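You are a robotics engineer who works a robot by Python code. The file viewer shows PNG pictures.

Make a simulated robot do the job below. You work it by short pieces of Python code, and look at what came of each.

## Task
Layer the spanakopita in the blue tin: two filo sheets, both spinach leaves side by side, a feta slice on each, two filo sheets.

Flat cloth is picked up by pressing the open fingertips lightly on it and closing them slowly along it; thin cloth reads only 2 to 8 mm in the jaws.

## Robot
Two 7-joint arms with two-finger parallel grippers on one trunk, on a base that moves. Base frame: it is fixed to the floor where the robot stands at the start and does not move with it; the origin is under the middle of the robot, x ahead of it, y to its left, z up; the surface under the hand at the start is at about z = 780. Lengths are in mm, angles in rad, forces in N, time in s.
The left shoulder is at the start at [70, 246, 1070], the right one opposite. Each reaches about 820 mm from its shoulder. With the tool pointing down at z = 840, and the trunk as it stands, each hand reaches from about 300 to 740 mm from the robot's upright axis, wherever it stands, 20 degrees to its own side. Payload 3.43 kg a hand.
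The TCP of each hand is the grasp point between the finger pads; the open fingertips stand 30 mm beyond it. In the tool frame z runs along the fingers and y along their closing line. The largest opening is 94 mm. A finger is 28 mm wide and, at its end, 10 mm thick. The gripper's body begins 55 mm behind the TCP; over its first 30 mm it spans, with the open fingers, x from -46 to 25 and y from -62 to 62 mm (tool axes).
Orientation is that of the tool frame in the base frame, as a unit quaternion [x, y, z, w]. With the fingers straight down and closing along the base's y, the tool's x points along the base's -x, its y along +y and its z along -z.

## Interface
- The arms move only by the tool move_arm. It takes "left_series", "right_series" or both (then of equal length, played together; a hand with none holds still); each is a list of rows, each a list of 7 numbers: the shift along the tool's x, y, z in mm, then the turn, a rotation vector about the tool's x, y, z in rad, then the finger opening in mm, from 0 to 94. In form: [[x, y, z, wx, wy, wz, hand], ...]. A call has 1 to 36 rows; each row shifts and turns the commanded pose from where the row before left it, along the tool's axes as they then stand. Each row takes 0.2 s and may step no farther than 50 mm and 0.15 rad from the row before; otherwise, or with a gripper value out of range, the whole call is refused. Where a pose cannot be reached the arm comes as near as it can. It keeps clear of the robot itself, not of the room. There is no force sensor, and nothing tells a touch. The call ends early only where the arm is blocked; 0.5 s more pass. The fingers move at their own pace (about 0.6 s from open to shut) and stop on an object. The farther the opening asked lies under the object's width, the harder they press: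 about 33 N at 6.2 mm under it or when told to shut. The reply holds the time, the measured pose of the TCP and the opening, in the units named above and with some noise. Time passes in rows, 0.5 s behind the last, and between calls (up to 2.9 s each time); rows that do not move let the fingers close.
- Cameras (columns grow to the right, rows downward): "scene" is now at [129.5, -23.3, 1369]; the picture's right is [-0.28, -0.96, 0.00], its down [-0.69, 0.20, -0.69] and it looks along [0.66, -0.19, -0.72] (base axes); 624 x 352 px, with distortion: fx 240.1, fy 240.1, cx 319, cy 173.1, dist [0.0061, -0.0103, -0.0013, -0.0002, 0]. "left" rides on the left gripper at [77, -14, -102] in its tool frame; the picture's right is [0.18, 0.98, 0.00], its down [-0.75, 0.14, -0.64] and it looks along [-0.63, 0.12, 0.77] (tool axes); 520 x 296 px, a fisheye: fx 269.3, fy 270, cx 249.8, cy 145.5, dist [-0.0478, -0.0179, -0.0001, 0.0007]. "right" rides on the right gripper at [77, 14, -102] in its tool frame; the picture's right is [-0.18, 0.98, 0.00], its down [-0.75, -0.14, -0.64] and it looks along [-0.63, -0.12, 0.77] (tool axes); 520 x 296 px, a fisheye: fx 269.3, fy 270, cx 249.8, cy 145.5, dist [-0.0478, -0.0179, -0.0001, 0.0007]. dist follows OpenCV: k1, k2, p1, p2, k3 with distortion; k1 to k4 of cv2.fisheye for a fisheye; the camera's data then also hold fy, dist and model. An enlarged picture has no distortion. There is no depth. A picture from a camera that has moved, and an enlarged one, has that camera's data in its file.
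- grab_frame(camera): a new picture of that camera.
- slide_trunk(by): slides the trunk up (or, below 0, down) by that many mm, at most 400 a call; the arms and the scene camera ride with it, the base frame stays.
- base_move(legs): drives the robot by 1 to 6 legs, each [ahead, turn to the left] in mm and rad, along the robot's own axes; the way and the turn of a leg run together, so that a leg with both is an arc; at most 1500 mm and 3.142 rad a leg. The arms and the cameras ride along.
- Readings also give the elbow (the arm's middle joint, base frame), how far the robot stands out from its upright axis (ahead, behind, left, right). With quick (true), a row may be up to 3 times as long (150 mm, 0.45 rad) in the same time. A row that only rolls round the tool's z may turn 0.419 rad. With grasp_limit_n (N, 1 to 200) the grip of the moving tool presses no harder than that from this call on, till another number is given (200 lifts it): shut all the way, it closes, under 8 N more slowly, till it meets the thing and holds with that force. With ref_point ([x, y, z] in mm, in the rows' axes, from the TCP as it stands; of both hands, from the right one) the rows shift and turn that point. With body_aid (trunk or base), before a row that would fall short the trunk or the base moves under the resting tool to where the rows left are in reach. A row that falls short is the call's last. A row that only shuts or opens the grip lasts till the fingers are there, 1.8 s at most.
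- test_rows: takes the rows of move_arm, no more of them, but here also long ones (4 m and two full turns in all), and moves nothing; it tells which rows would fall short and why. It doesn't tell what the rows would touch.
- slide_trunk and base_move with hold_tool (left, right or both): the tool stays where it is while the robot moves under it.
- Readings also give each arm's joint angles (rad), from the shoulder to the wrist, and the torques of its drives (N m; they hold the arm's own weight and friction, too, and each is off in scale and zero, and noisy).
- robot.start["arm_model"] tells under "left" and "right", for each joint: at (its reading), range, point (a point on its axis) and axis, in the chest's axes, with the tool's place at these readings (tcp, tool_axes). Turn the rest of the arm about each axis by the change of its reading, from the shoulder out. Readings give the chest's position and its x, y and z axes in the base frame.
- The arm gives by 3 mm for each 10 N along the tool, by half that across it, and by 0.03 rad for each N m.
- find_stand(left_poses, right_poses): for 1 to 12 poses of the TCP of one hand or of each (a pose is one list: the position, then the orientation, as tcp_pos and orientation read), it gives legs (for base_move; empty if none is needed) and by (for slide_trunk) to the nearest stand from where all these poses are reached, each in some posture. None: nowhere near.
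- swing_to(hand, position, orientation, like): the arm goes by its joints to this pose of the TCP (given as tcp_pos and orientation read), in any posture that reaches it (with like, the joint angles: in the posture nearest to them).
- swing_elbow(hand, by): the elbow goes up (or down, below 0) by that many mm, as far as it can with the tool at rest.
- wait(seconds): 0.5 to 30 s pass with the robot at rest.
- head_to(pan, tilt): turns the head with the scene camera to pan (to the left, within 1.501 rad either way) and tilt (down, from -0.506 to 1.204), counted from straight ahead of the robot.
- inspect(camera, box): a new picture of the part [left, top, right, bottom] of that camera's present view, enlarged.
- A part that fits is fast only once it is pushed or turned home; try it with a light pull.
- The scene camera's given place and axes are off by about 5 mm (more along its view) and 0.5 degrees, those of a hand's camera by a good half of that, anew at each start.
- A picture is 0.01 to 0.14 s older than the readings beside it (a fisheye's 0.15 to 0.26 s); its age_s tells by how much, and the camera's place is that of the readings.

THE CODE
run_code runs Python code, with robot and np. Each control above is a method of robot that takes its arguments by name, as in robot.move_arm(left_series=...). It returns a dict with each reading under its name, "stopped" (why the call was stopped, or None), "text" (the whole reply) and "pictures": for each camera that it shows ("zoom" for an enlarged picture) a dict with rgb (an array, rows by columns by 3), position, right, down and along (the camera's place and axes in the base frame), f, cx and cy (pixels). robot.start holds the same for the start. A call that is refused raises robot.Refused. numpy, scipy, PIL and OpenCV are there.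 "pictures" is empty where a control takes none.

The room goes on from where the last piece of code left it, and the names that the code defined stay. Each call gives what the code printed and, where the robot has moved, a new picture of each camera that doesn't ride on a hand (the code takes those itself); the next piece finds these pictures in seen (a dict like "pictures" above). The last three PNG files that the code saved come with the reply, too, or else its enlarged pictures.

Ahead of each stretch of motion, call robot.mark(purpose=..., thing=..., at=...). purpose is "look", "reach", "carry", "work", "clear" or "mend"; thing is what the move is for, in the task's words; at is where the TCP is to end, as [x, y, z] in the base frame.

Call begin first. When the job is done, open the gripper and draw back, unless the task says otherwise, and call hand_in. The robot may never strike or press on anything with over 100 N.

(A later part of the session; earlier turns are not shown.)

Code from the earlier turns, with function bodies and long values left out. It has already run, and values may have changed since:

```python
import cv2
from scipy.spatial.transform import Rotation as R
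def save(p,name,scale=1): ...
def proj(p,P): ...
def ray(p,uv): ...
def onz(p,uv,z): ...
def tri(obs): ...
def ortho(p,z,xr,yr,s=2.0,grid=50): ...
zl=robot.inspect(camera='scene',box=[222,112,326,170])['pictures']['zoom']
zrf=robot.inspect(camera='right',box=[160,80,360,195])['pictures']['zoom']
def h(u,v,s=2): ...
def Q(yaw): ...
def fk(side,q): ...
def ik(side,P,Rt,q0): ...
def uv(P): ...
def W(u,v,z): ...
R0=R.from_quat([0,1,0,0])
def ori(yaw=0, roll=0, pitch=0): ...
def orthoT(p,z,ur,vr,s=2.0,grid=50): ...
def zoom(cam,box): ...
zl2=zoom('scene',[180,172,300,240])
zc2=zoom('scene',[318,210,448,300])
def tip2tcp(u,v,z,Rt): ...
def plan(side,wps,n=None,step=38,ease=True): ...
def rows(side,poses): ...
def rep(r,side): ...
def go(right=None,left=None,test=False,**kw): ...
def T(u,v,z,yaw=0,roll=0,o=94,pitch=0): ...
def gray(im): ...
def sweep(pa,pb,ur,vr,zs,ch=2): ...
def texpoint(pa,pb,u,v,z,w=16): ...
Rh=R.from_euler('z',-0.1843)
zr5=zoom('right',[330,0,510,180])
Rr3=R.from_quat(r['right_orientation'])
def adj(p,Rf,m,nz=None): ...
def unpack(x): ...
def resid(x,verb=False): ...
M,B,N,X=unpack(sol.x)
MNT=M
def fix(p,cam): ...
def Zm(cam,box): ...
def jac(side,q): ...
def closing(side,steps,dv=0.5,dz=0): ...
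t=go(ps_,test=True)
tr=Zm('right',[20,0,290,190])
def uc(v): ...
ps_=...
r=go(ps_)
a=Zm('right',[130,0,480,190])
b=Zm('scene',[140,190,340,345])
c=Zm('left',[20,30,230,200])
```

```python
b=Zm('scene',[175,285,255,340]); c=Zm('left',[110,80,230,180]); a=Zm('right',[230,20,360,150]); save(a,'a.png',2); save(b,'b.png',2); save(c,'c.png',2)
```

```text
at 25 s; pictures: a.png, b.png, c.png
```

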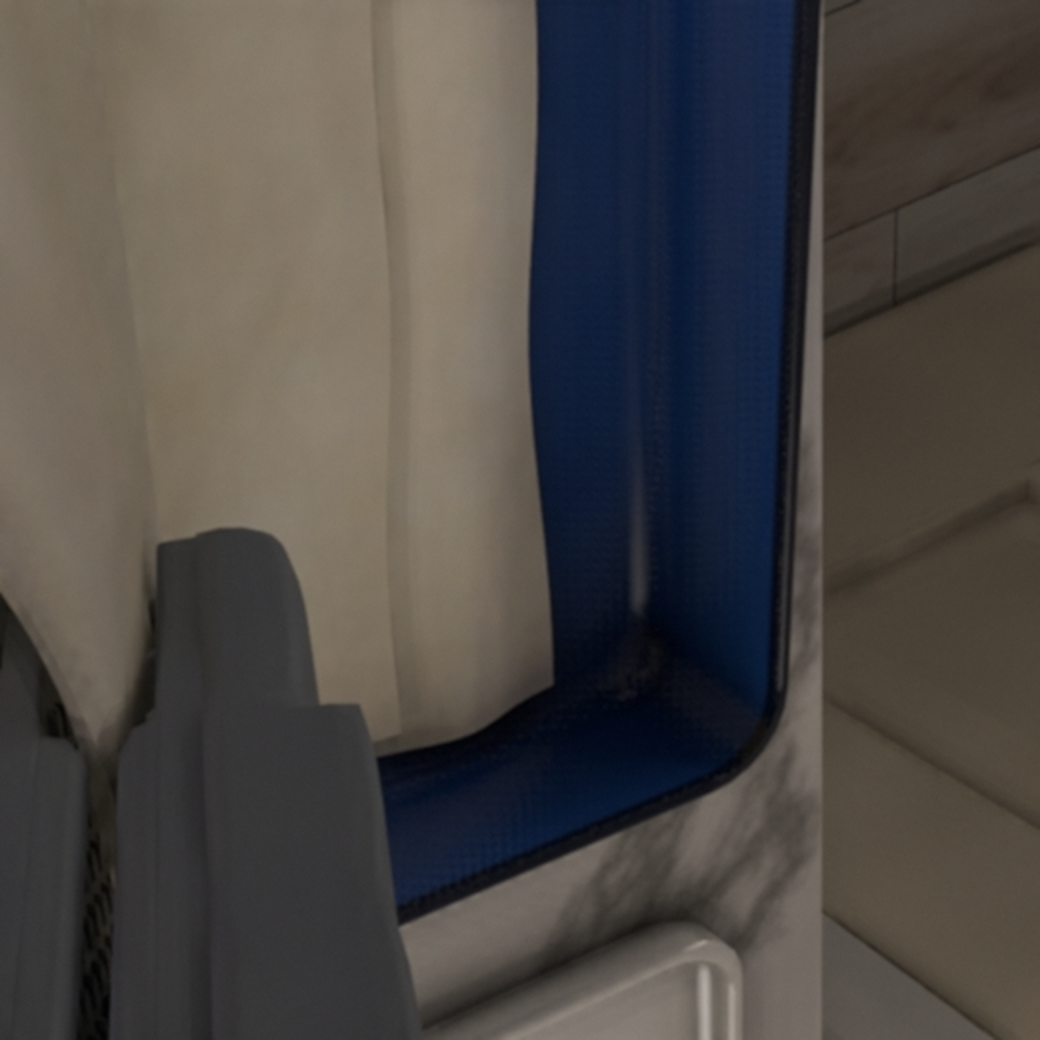

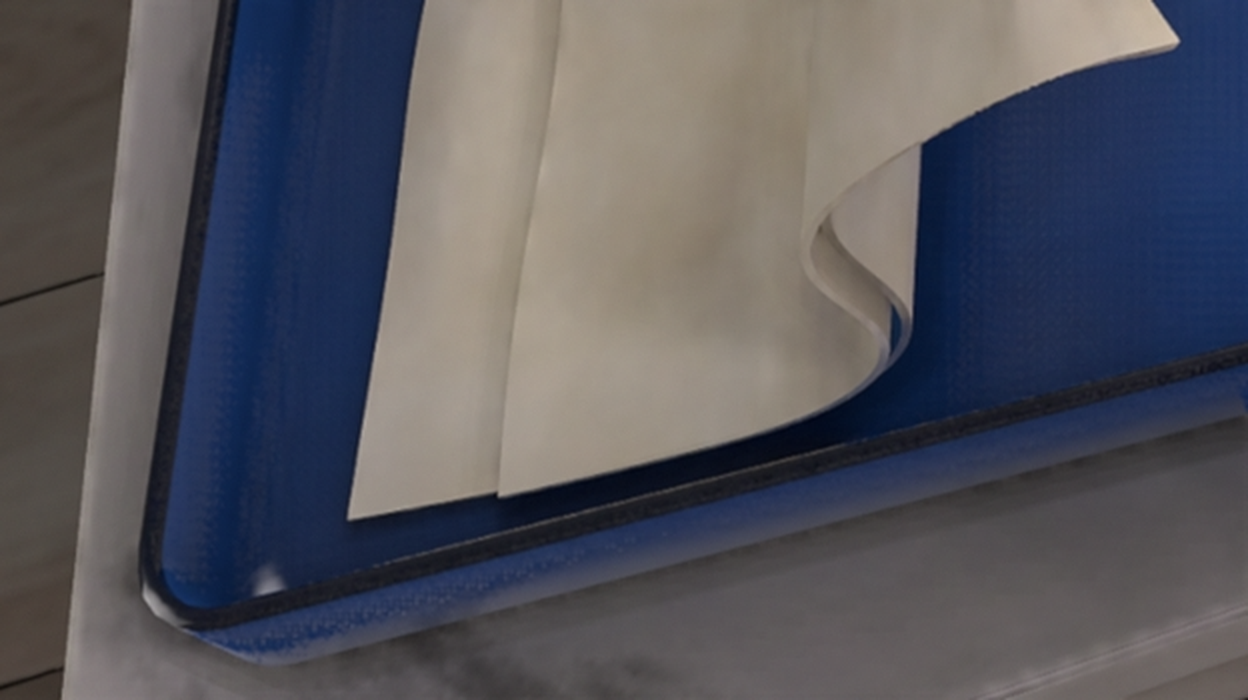

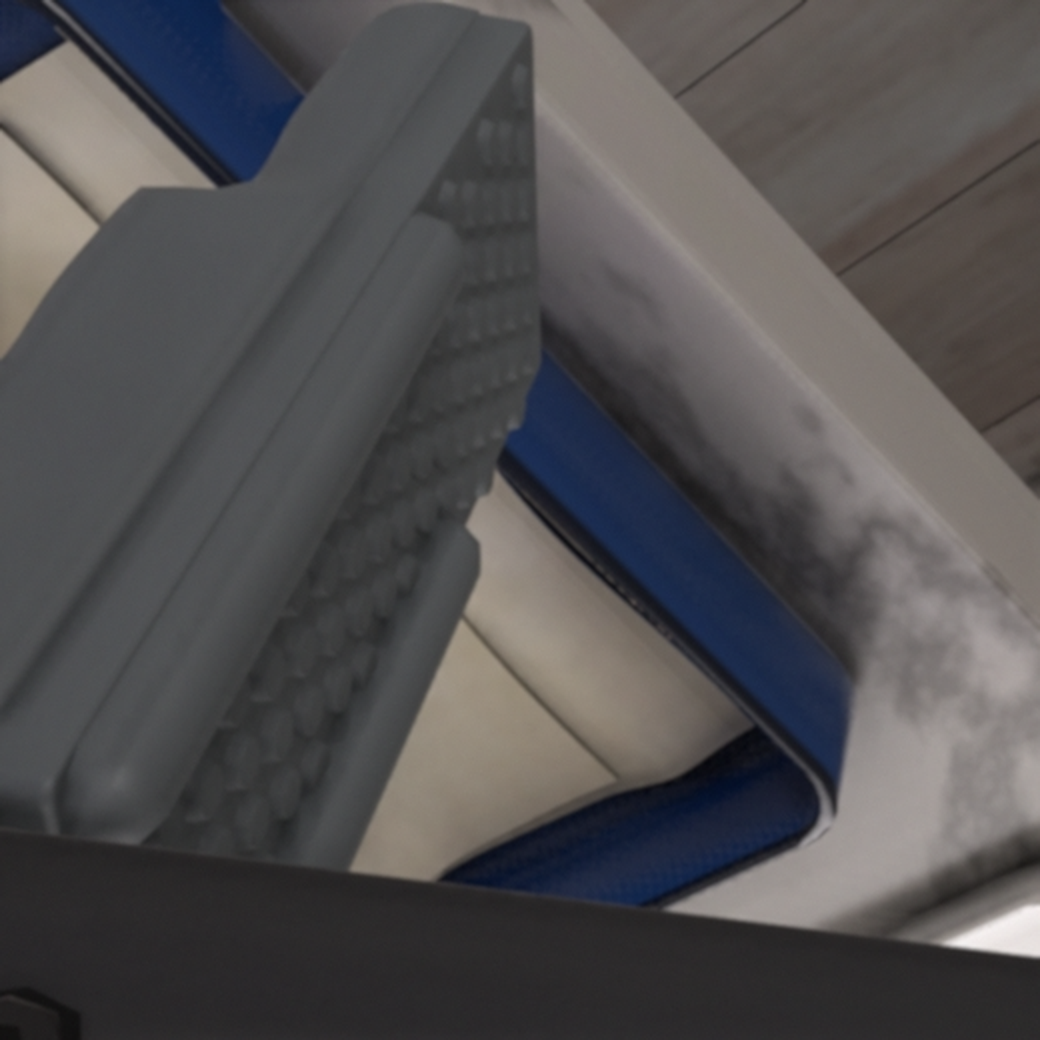

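```python
b2=Zm('scene',[160,215,330,345]); a2=Zm('right',[150,0,370,190])
TIN=dict(u=678.5,v=112.5,yaw=np.radians(-2.8),L=253,Wd=190)
def tinpts():
    c,s=np.cos(TIN['yaw']),np.sin(TIN['yaw']); out=[]
    for du,dv in ((1,1),(1,-1),(-1,-1),(-1,1)):
        x,y=du*TIN['Wd']/2,dv*TIN['L']/2; out.append((TIN['u']+c*x-s*y,TIN['v']+s*x+c*y))
    return np.array(out)
def tinview(p,z=783,s=2.4,grid=20):
    ur,vr=(565,800),(-40,270); im=orthoT(p,z,ur,vr,s,grid)
    pts=np.array([[(vr[1]-v)*s,(ur[1]-u)*s] for u,v in tinpts()]).round().astype(np.int32)
    cv2.polylines(im,[pts],True,(255,255,0),1); return im
save(np.vstack([tinview(b2),tinview(a2)]),'a.png')
print(uv(tri([(b,h(348,520)),(a2,h(0,0))])[0]) if 0 else '', uv(tri([(a,h(400,737)),(c,h(619,779))])[0]))
save(a2,'b.png',2)
```

```text
[765.6 179.6 789.6]
at 25 s; pictures: a.png, b.png
```

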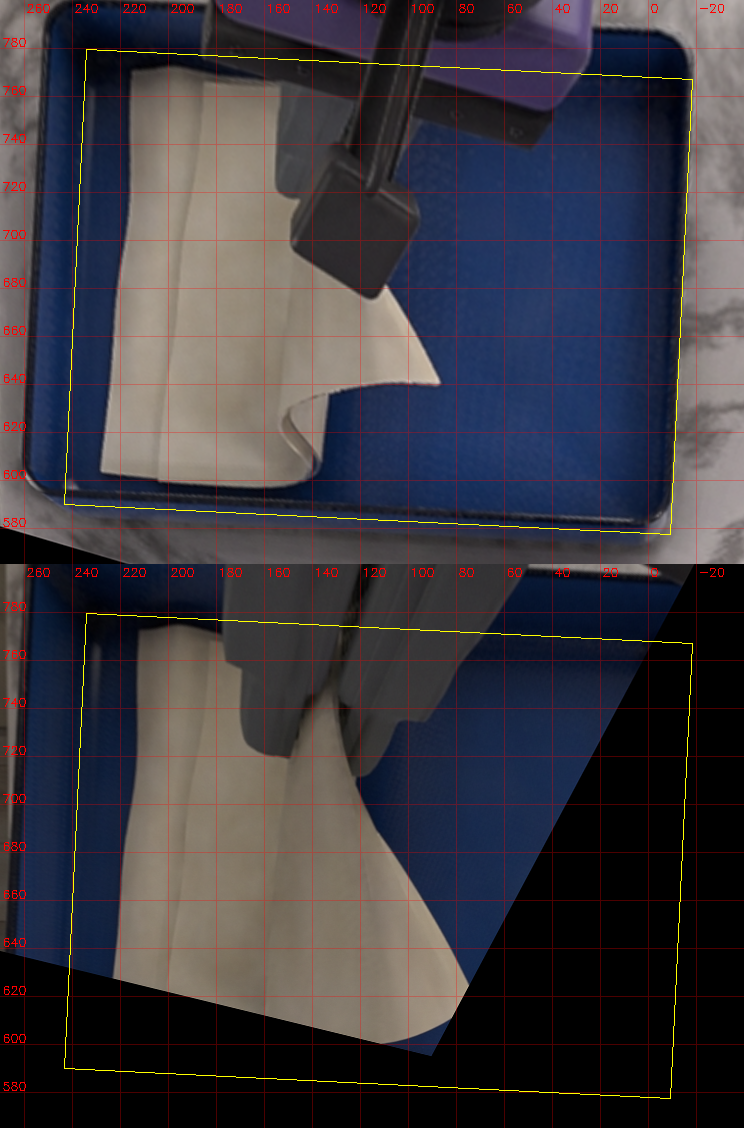

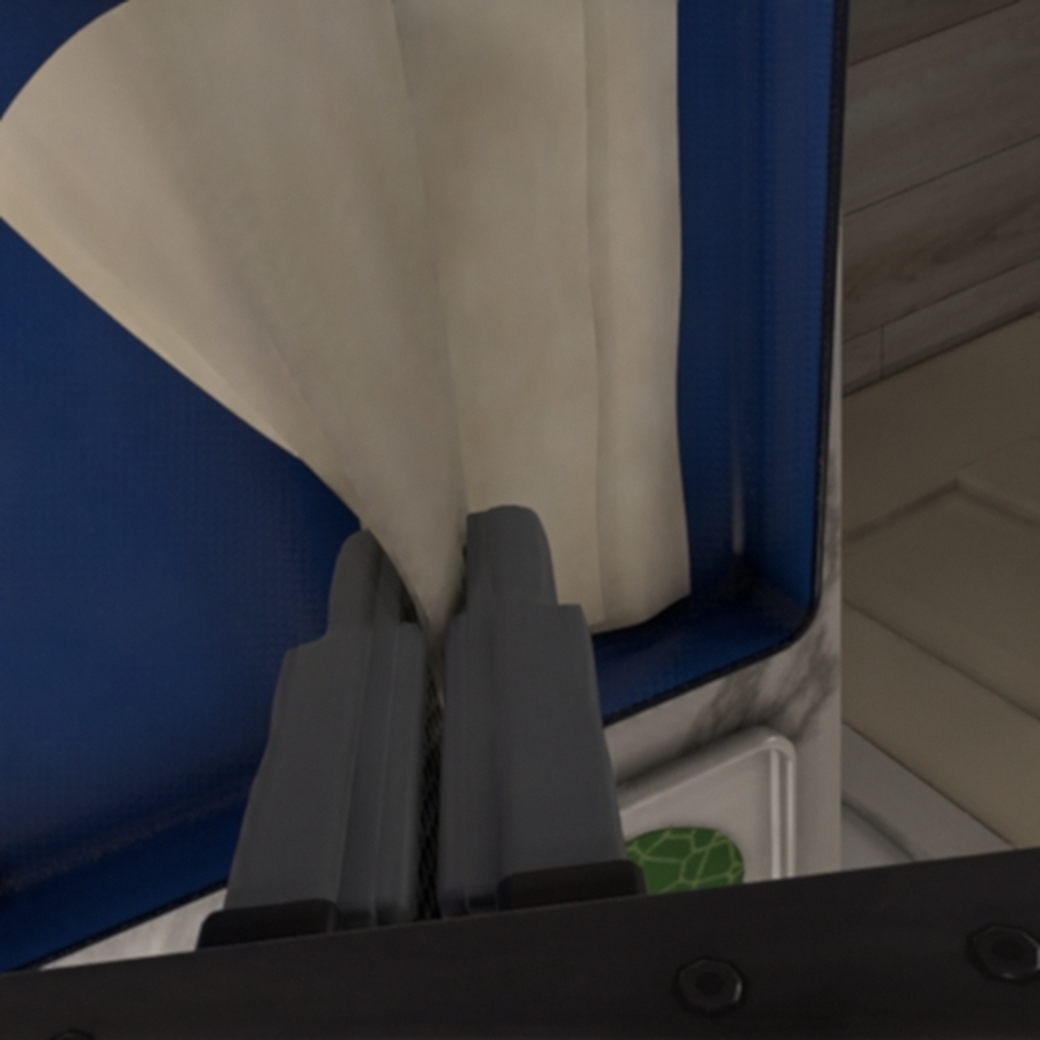

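```python
ps_=plan('right',[T(uc(72),72,846,-2.8,22,0),T(uc(50),50,813,-2.8,14,0),T(uc(46),46,795,-2.8,6,0)],n=8)
r=go(ps_)
b2=Zm('scene',[160,215,330,345]); a2=Zm('right',[130,0,480,190])
save(a2,'a.png',2); save(b2,'b.png',2); save(np.vstack([tinview(b2),tinview(a2)]),'c.png')
```

```text
right tip [674.3  47.2 794.4] cmd tip [672.8  46.  795. ] rot err(mrad) [ 2.3 -3.8  1.1] open 6.8
   q [2.494, -0.225, 0.621, 1.941, -0.12, -0.574, 1.045] tau [13.62, 4.99, 2.27, -4.51, 0.19, -0.1, 0.05] chest z 1069.8
t 26.7 stopped None
at 27 s; pictures: scene, a.png, b.png, c.png
```

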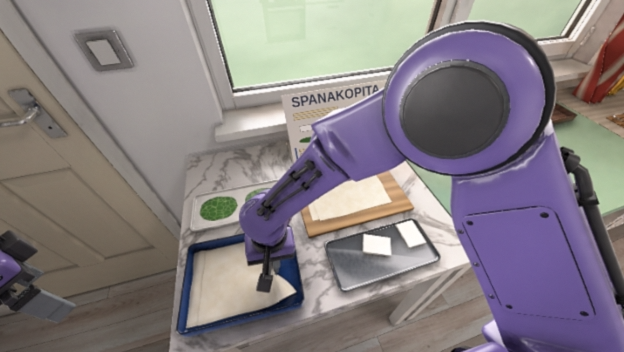

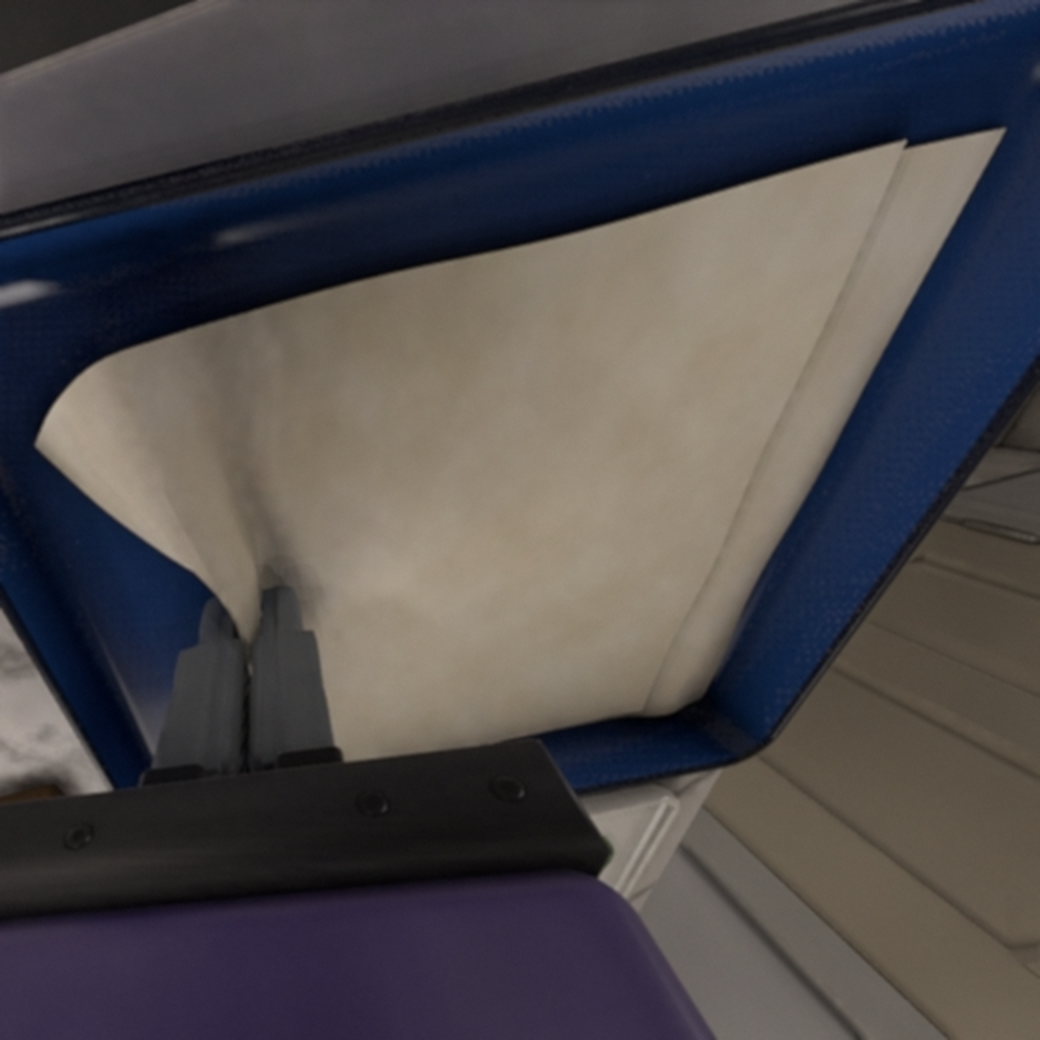

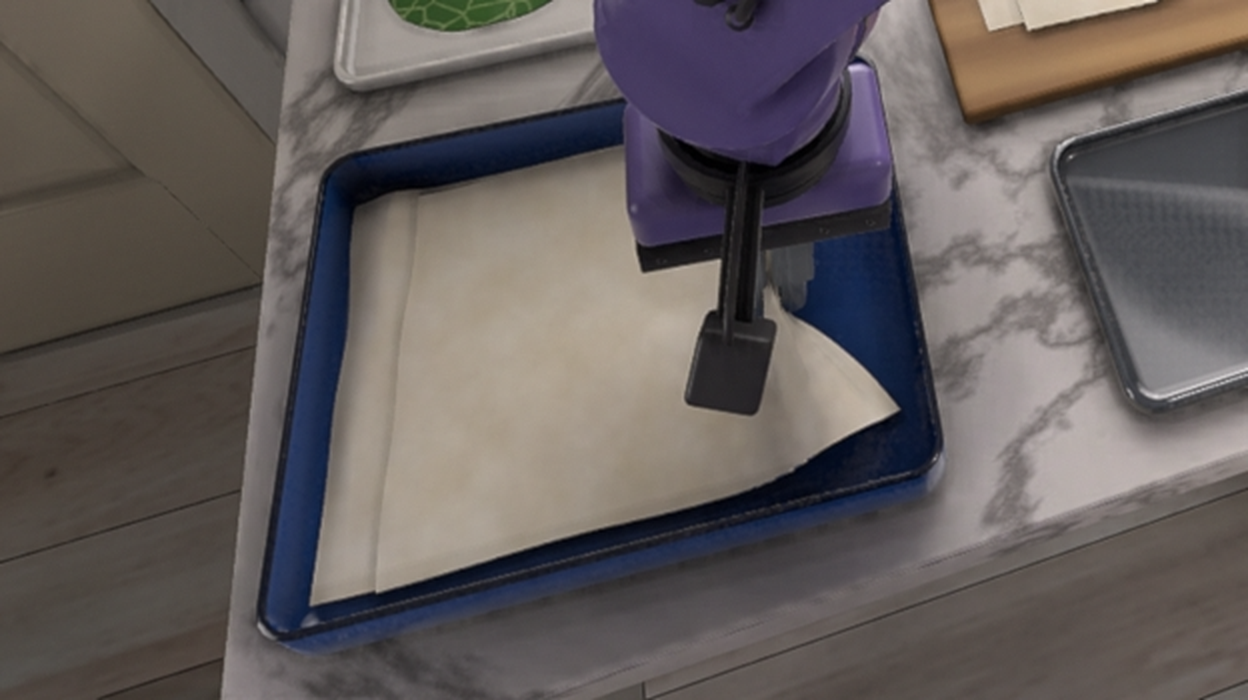

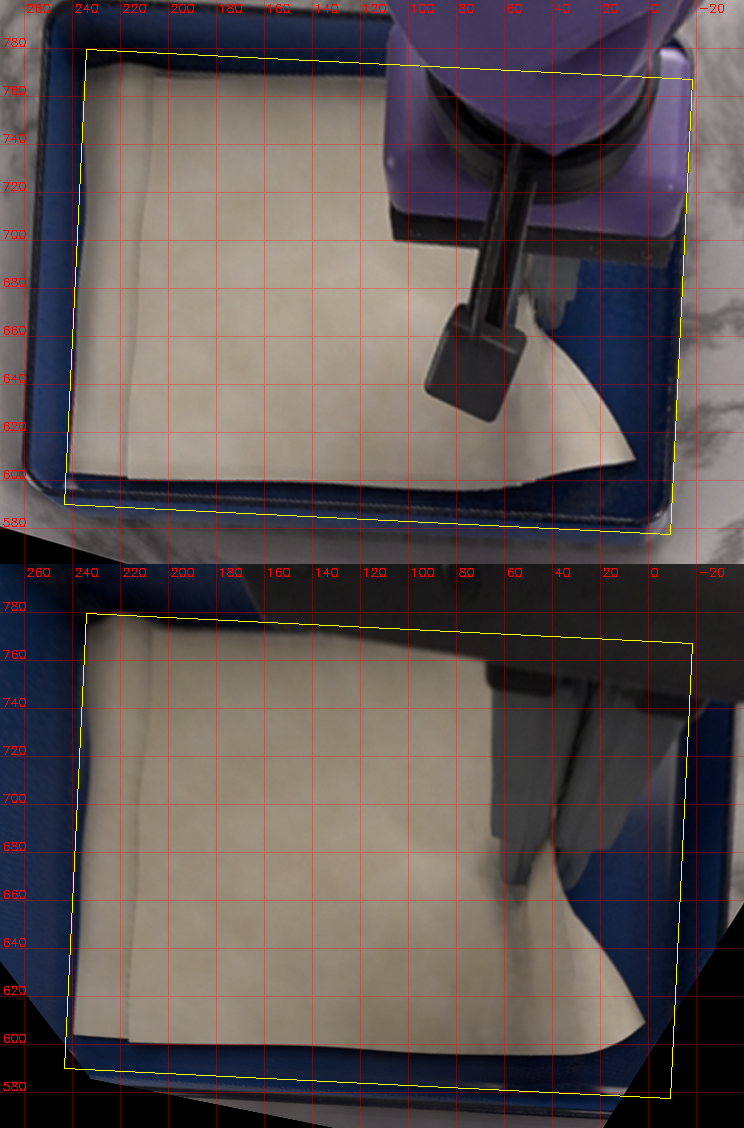

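```python
ps_=plan('right',[T(669.5,45,787.5,-3.5,3,0)],n=2)
ps_+=[T(669.5,45-(o-7)*0.42,787.5,-3.5,3,o) for o in (14,22,30,38,44)]
ps_+=[ps_[-1]]
r=go(ps_)
robot.mark(purpose='clear',thing='two bottom filo sheets',at=T(665,10,870)[0].round().tolist())
r=go(plan('right',[T(669,30,815,-3.5,3,44),T(666,15,865,-5,1,44)],n=4))
b2=Zm('scene',[160,215,330,345]); a2=Zm('right',[130,0,480,190])
save(a2,'a.png',2); save(b2,'b.png',2); save(np.vstack([tinview(b2),tinview(a2)]),'c.png')
```

```text
right tip [670.5  31.3 787.1] cmd tip [669.5  29.5 787.5] rot err(mrad) [ 0.1 -1.6 -2.4] open 43.3
   q [2.396, -0.112, 0.677, 1.958, -0.466, -0.667, 1.368] tau [13.22, 3.67, 2.45, -3.04, 0.03, -0.34, -0.03] chest z 1070.7
t 29.2 stopped None
right tip [666.   16.3 864.9] cmd tip [666.  15. 865.] rot err(mrad) [ 4.7  0.6 -2.2] open 43.4
   q [2.564, 0.023, 0.754, 2.005, -0.325, -0.902, 1.403] tau [12.35, 3.14, 3.39, -5.22, 0.21, -0.21, -0.02] chest z 1070.2
t 30.6 stopped None
at 31 s; pictures: scene, a.png, b.png, c.png
```

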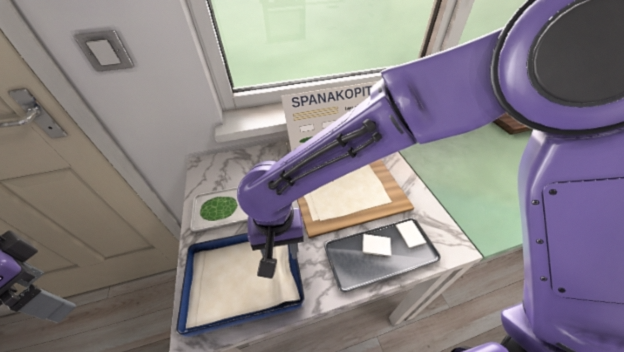

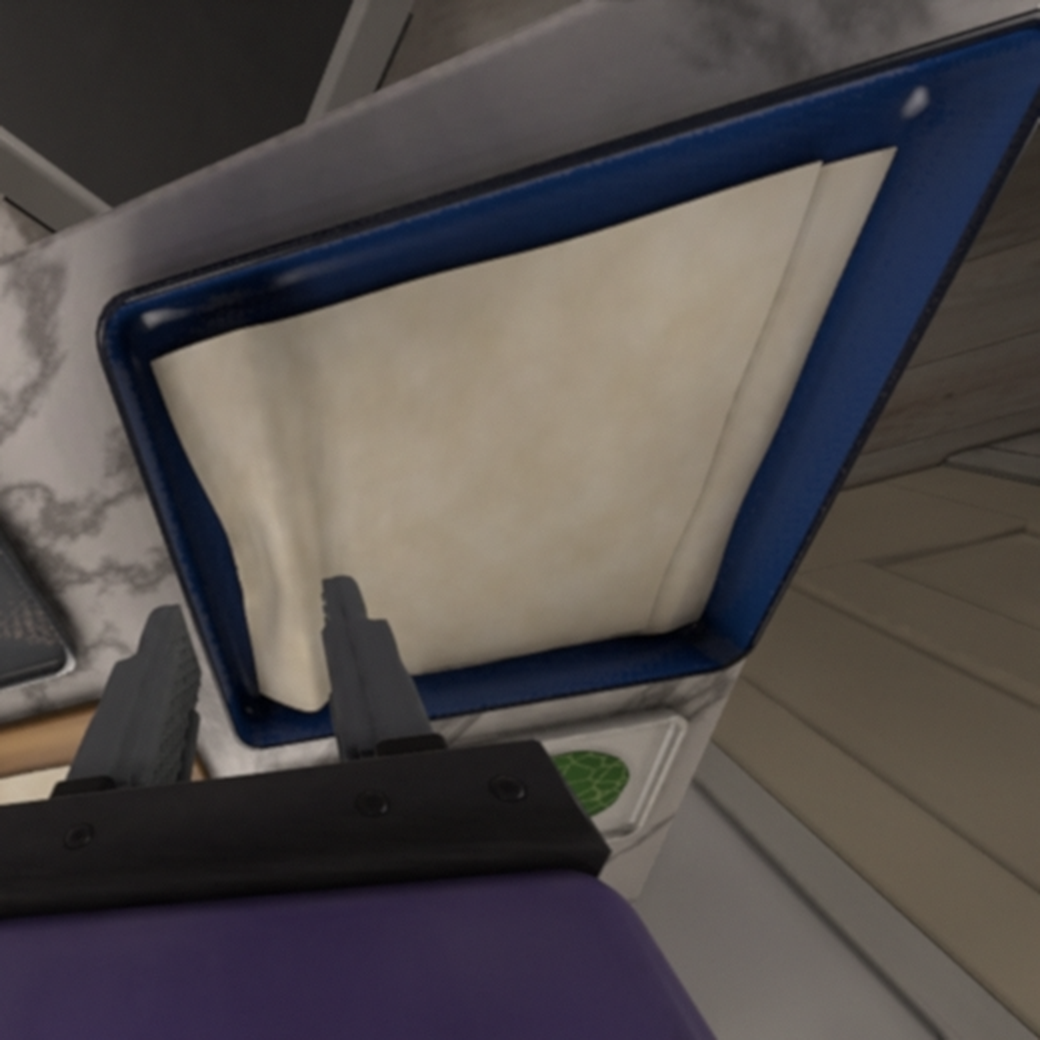

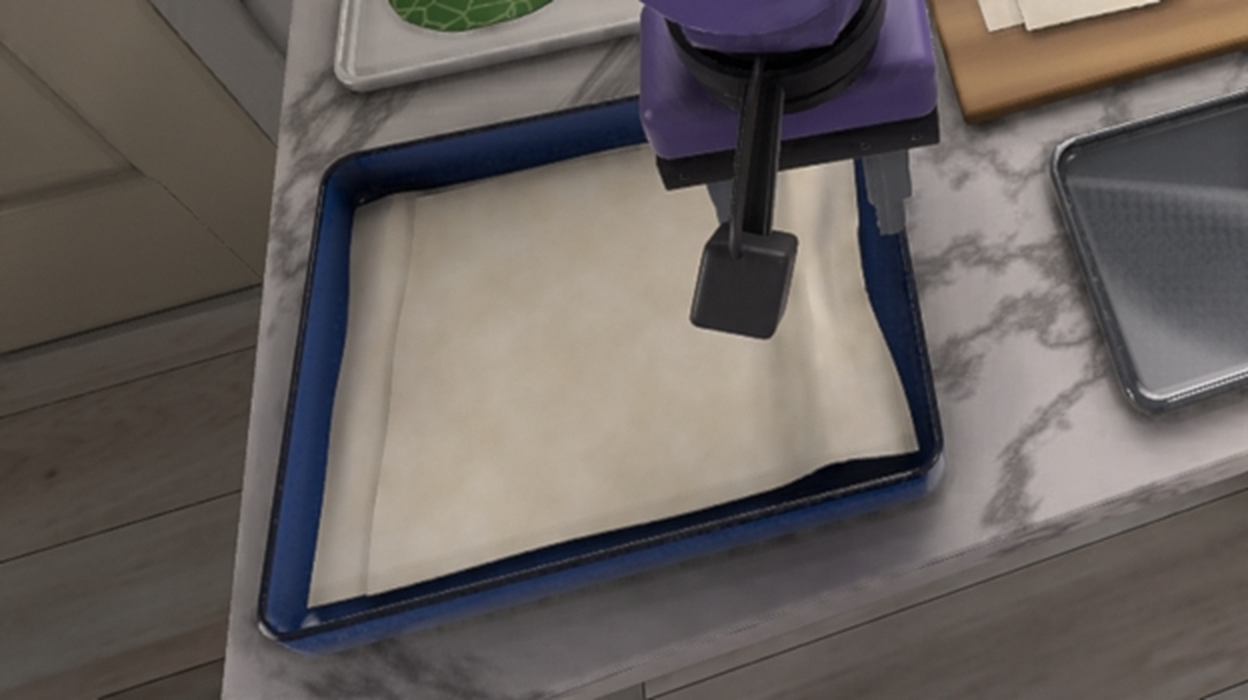

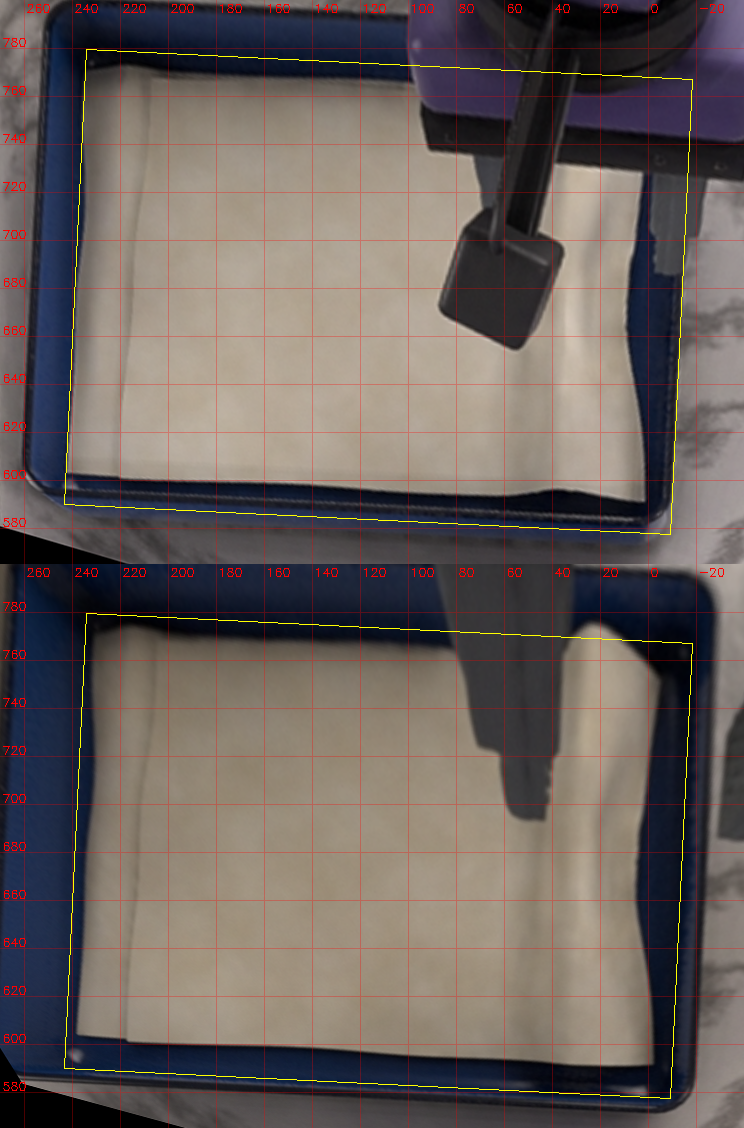

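```python
robot.mark(purpose='work',thing='ridge in the bottom filo sheets',at=T(688,26,785)[0].round().tolist())
r=go(plan('right',[T(684,26,825,-4,0,12),T(688,26,800,-3.5,0,10),T(688,25,785,-3.5,0,10)],n=6))
b2=Zm('scene',[160,215,330,345]); a2=Zm('right',[130,0,480,190])
save(a2,'a.png',2); save(b2,'b.png',2)
```

```text
right tip [688.5  24.9 789.3] cmd tip [688.  25. 785.] rot err(mrad) [ 4.   0.2 -4.4] open 10.1
   q [2.365, -0.117, 0.665, 1.878, -0.438, -0.764, 1.365] tau [10.33, 1.63, 1.96, -1.71, -0.05, 0.1, 0.02] chest z 1069.9
t 32.3 stopped None
at 32 s; pictures: scene, a.png, b.png
```

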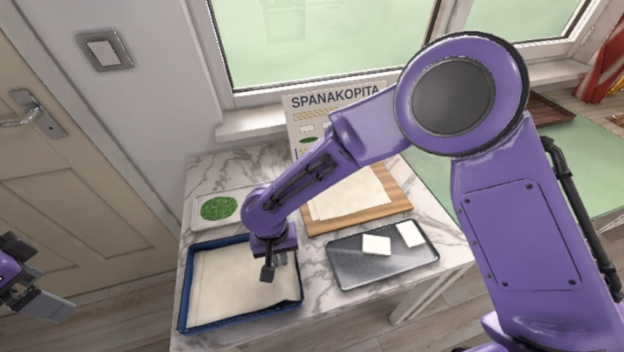

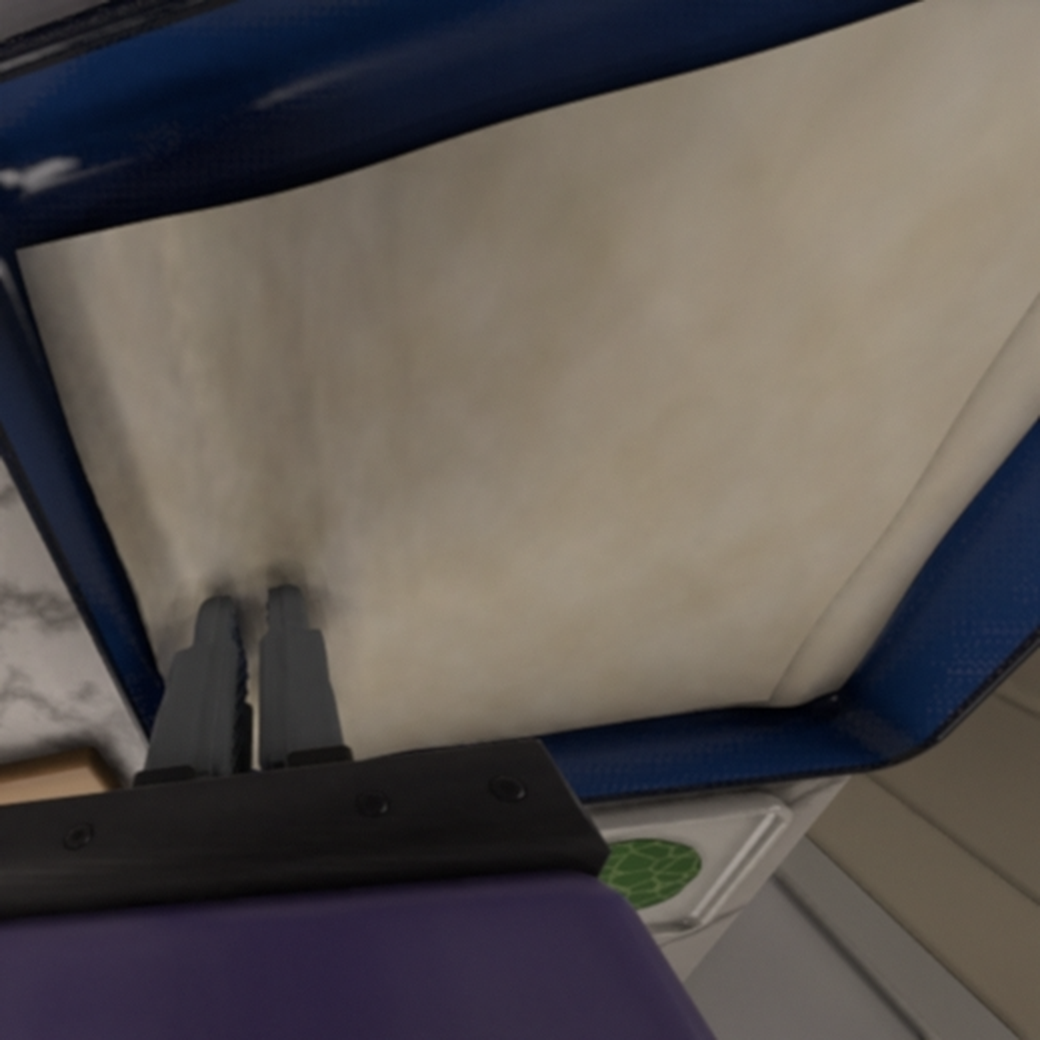

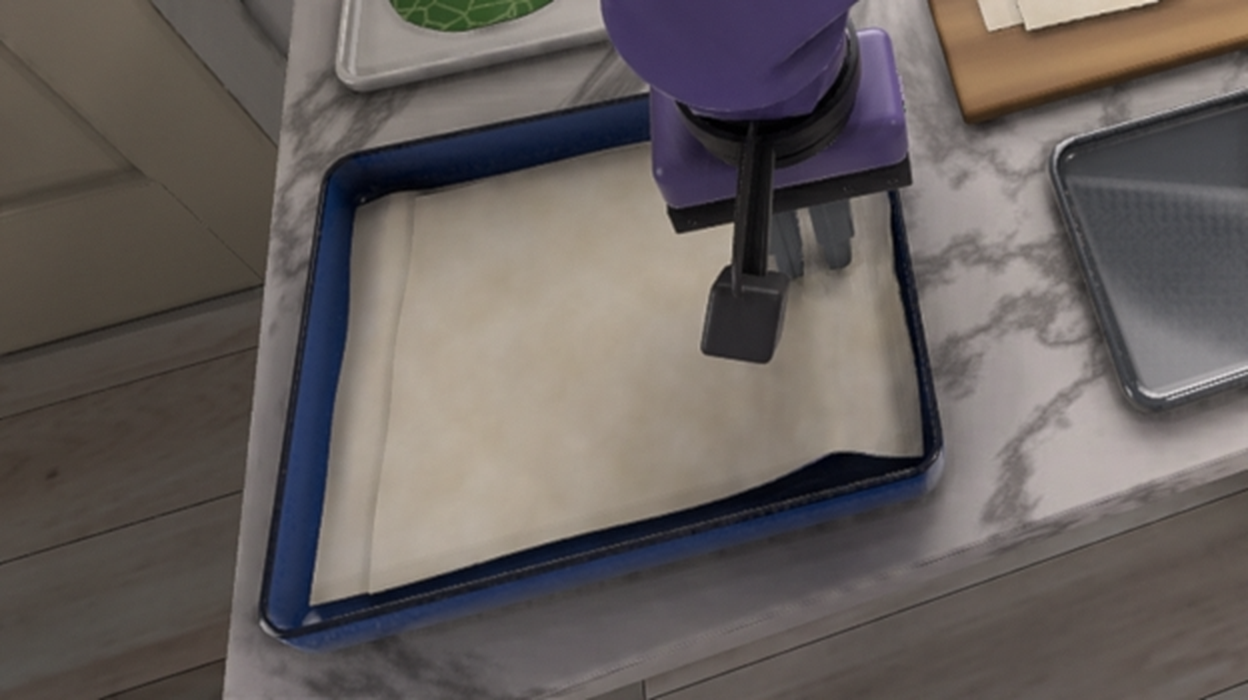

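```python
b=Zm('scene',[255,275,315,320]); c=Zm('left',[30,100,120,180]); a=Zm('right',[60,0,260,120]); save(a,'a.png',2); save(b,'b.png',2); save(c,'c.png',2)
```

```text
at 32 s; pictures: a.png, b.png, c.png
```

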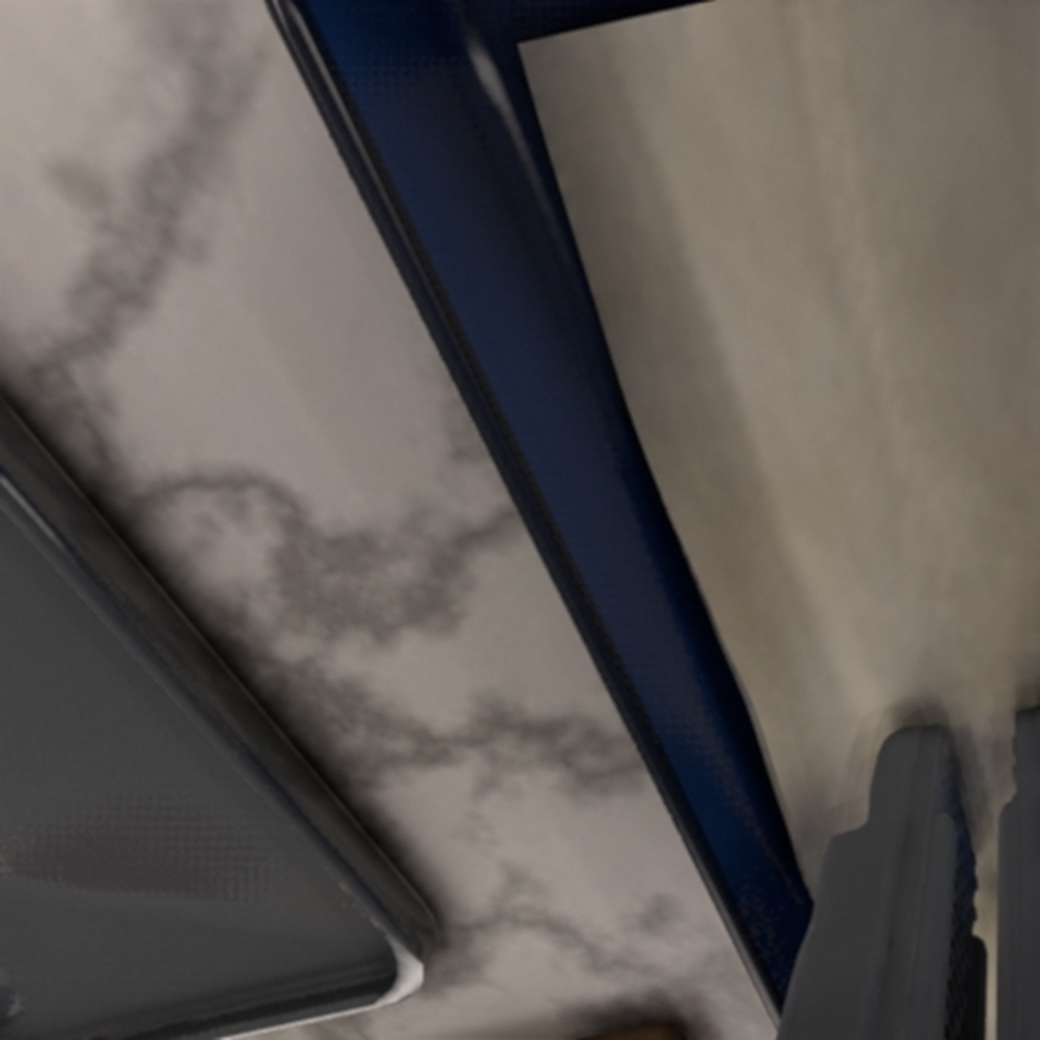

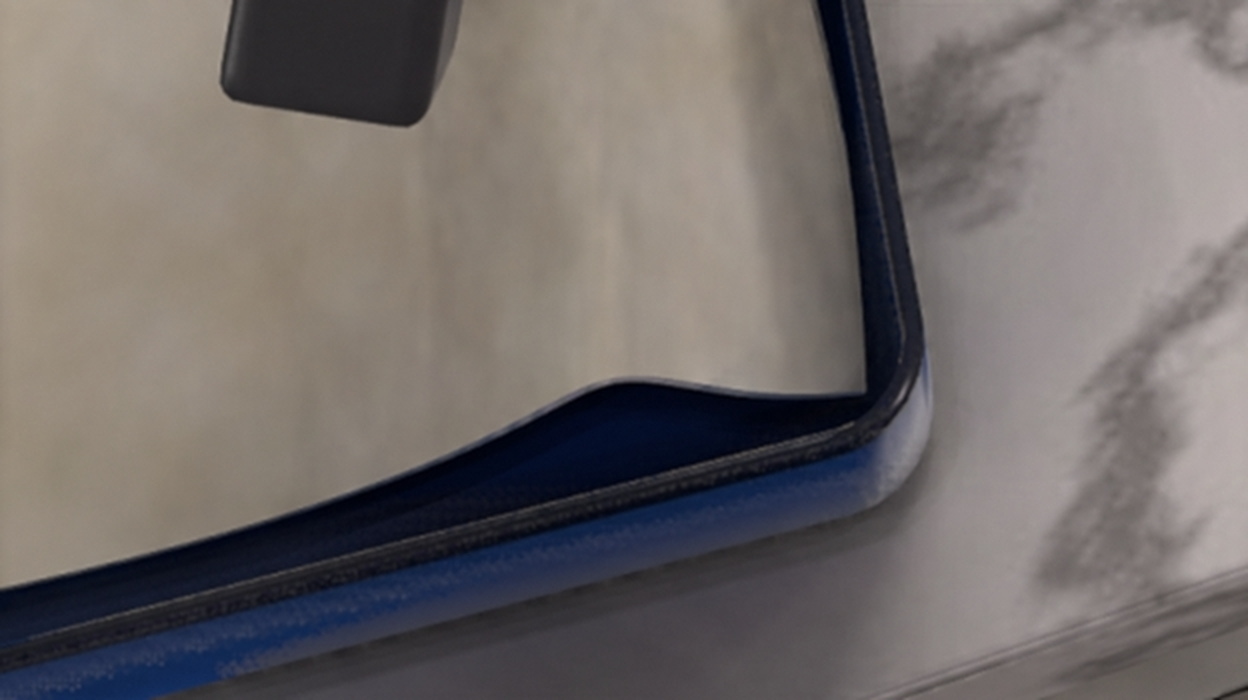

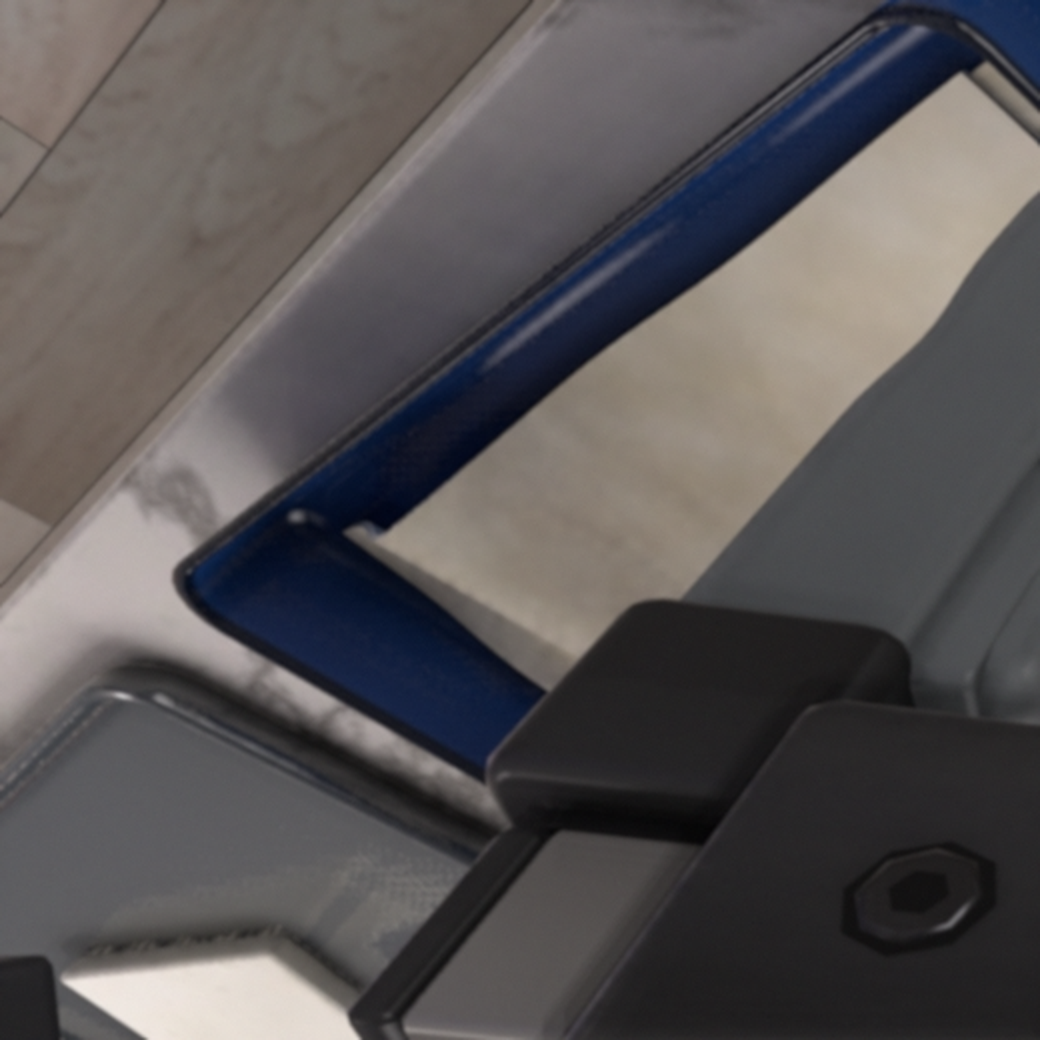

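```python
zl2f=adj(zl2,Rh,MNT['s']); zc2f=adj(zc2,Rh,MNT['s']); zr5f=adj(zr5,Rr3,MNT['r'],N['r3']); zlf0=adj(zl,R.identity(),MNT['s'])
save(np.vstack([orthoT(zl2f,784,(830,980),(-40,260),3.5,20),orthoT(zc2f,790,(580,730),(-390,-90),3.5,20)]),'a.png')
save(np.vstack([orthoT(zlf0,784,(830,980),(-40,260),3.5,20),orthoT(adj(zrf,R0,MNT['r']),790,(580,730),(-390,-90),3.5,20)]),'b.png')
```

```text
at 32 s; pictures: a.png, b.png
```

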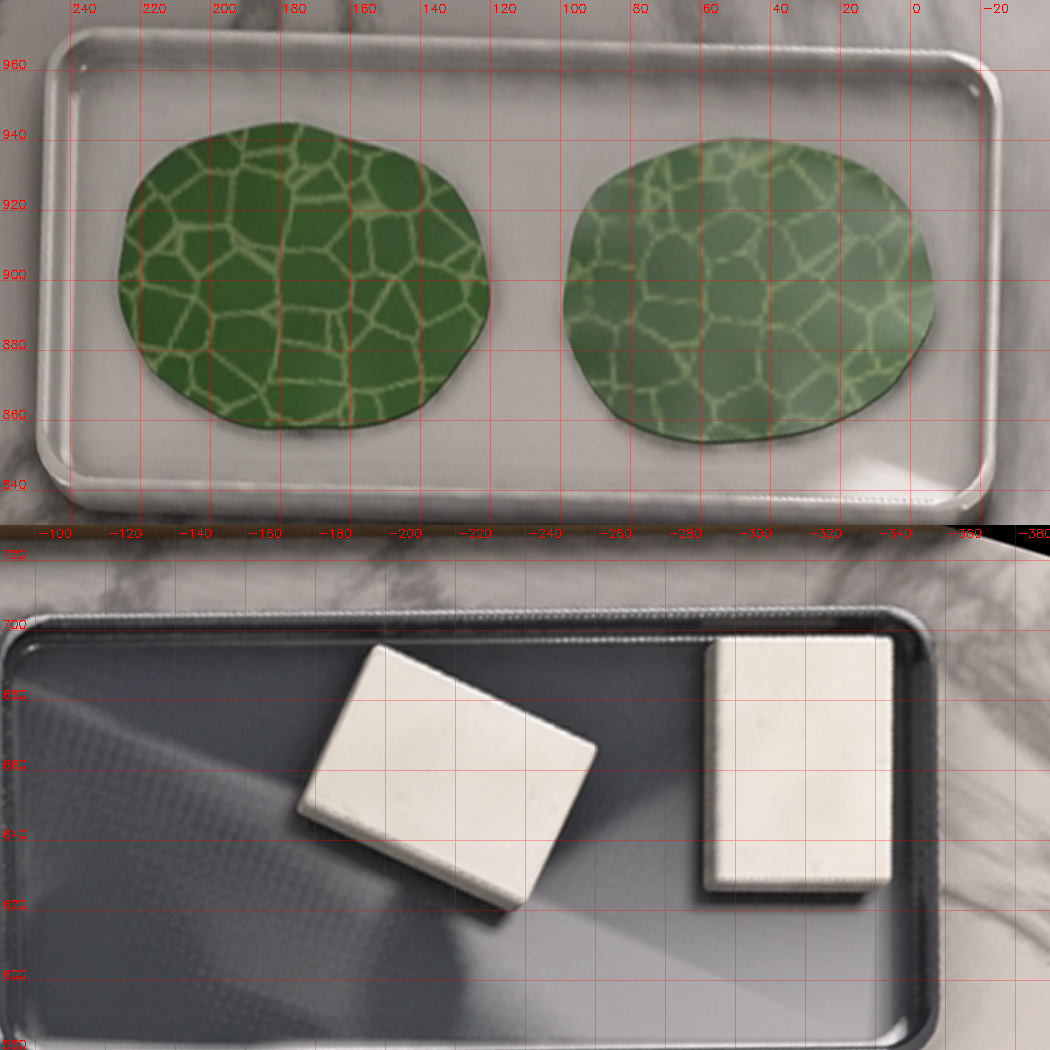

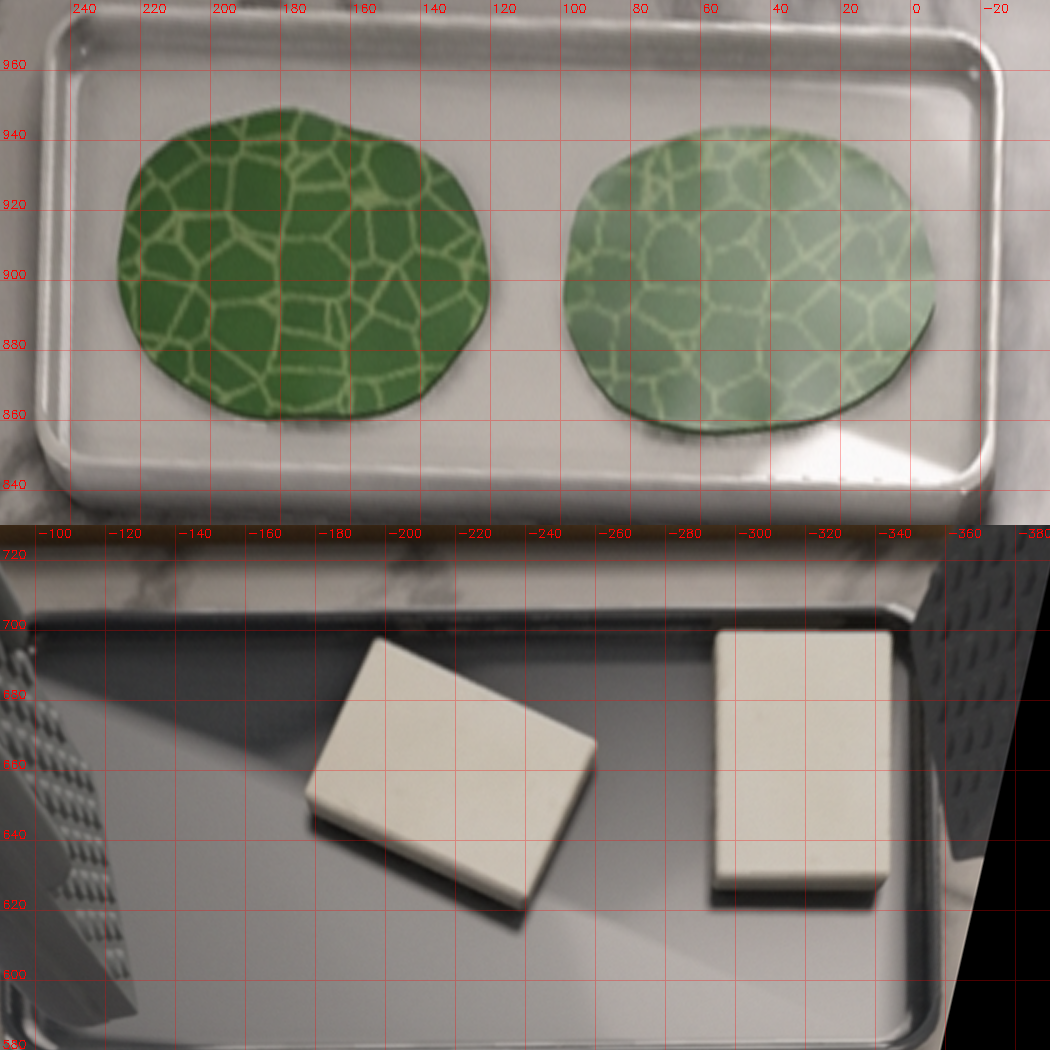

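```python
pr_=plan('right',[T(687,22,835,-4,0,14),T(675,-60,870,-12,0,45),T(660,-190,860,-23,0,80),T(659,-219,835,-24.7,0,84)],n=14)
pl_=plan('left',[T(790,290,915,-22,0,85),T(890,185,845,-3,0,72),T(901,173,793,0,0,72)],n=14)
t=go(pr_,pl_,test=True)
robot.mark(purpose='reach',thing='first spinach leaf',at=pl_[-1][0].round().tolist())
if 'every row' in t['text']:
    r=go(pr_,pl_)
    b2=Zm('scene',[160,170,330,345]); a2=Zm('left',[140,0,380,190]); c2=Zm('right',[60,0,400,190])
    save(a2,'a.png',2); save(b2,'b.png',2); save(c2,'c.png',2)
```

```text
every row is in reach
right tip [ 660.7 -218.3  832.5] cmd tip [ 659. -219.  835.] rot err(mrad) [4.2 1.5 3.1] open 84.2
   q [2.784, 0.424, 0.133, 2.325, -0.599, -0.747, 1.283] tau [10.97, -4.44, 3.32, -3.9, 0.12, -0.17, 0.02] chest z 1069.6
left tip [902.7 171.6 792.5] cmd tip [901. 173. 793.] rot err(mrad) [-2.2  1.8 -4.9] open 72.0
   q [1.883, 0.281, 0.812, 1.148, -0.59, -1.342, 0.986] tau [17.86, -0.94, 5.93, -3.98, -0.12, -0.02, -0.3] chest z 1069.6
t 35.9 stopped None
at 36 s; pictures: scene, a.png, b.png, c.png
```

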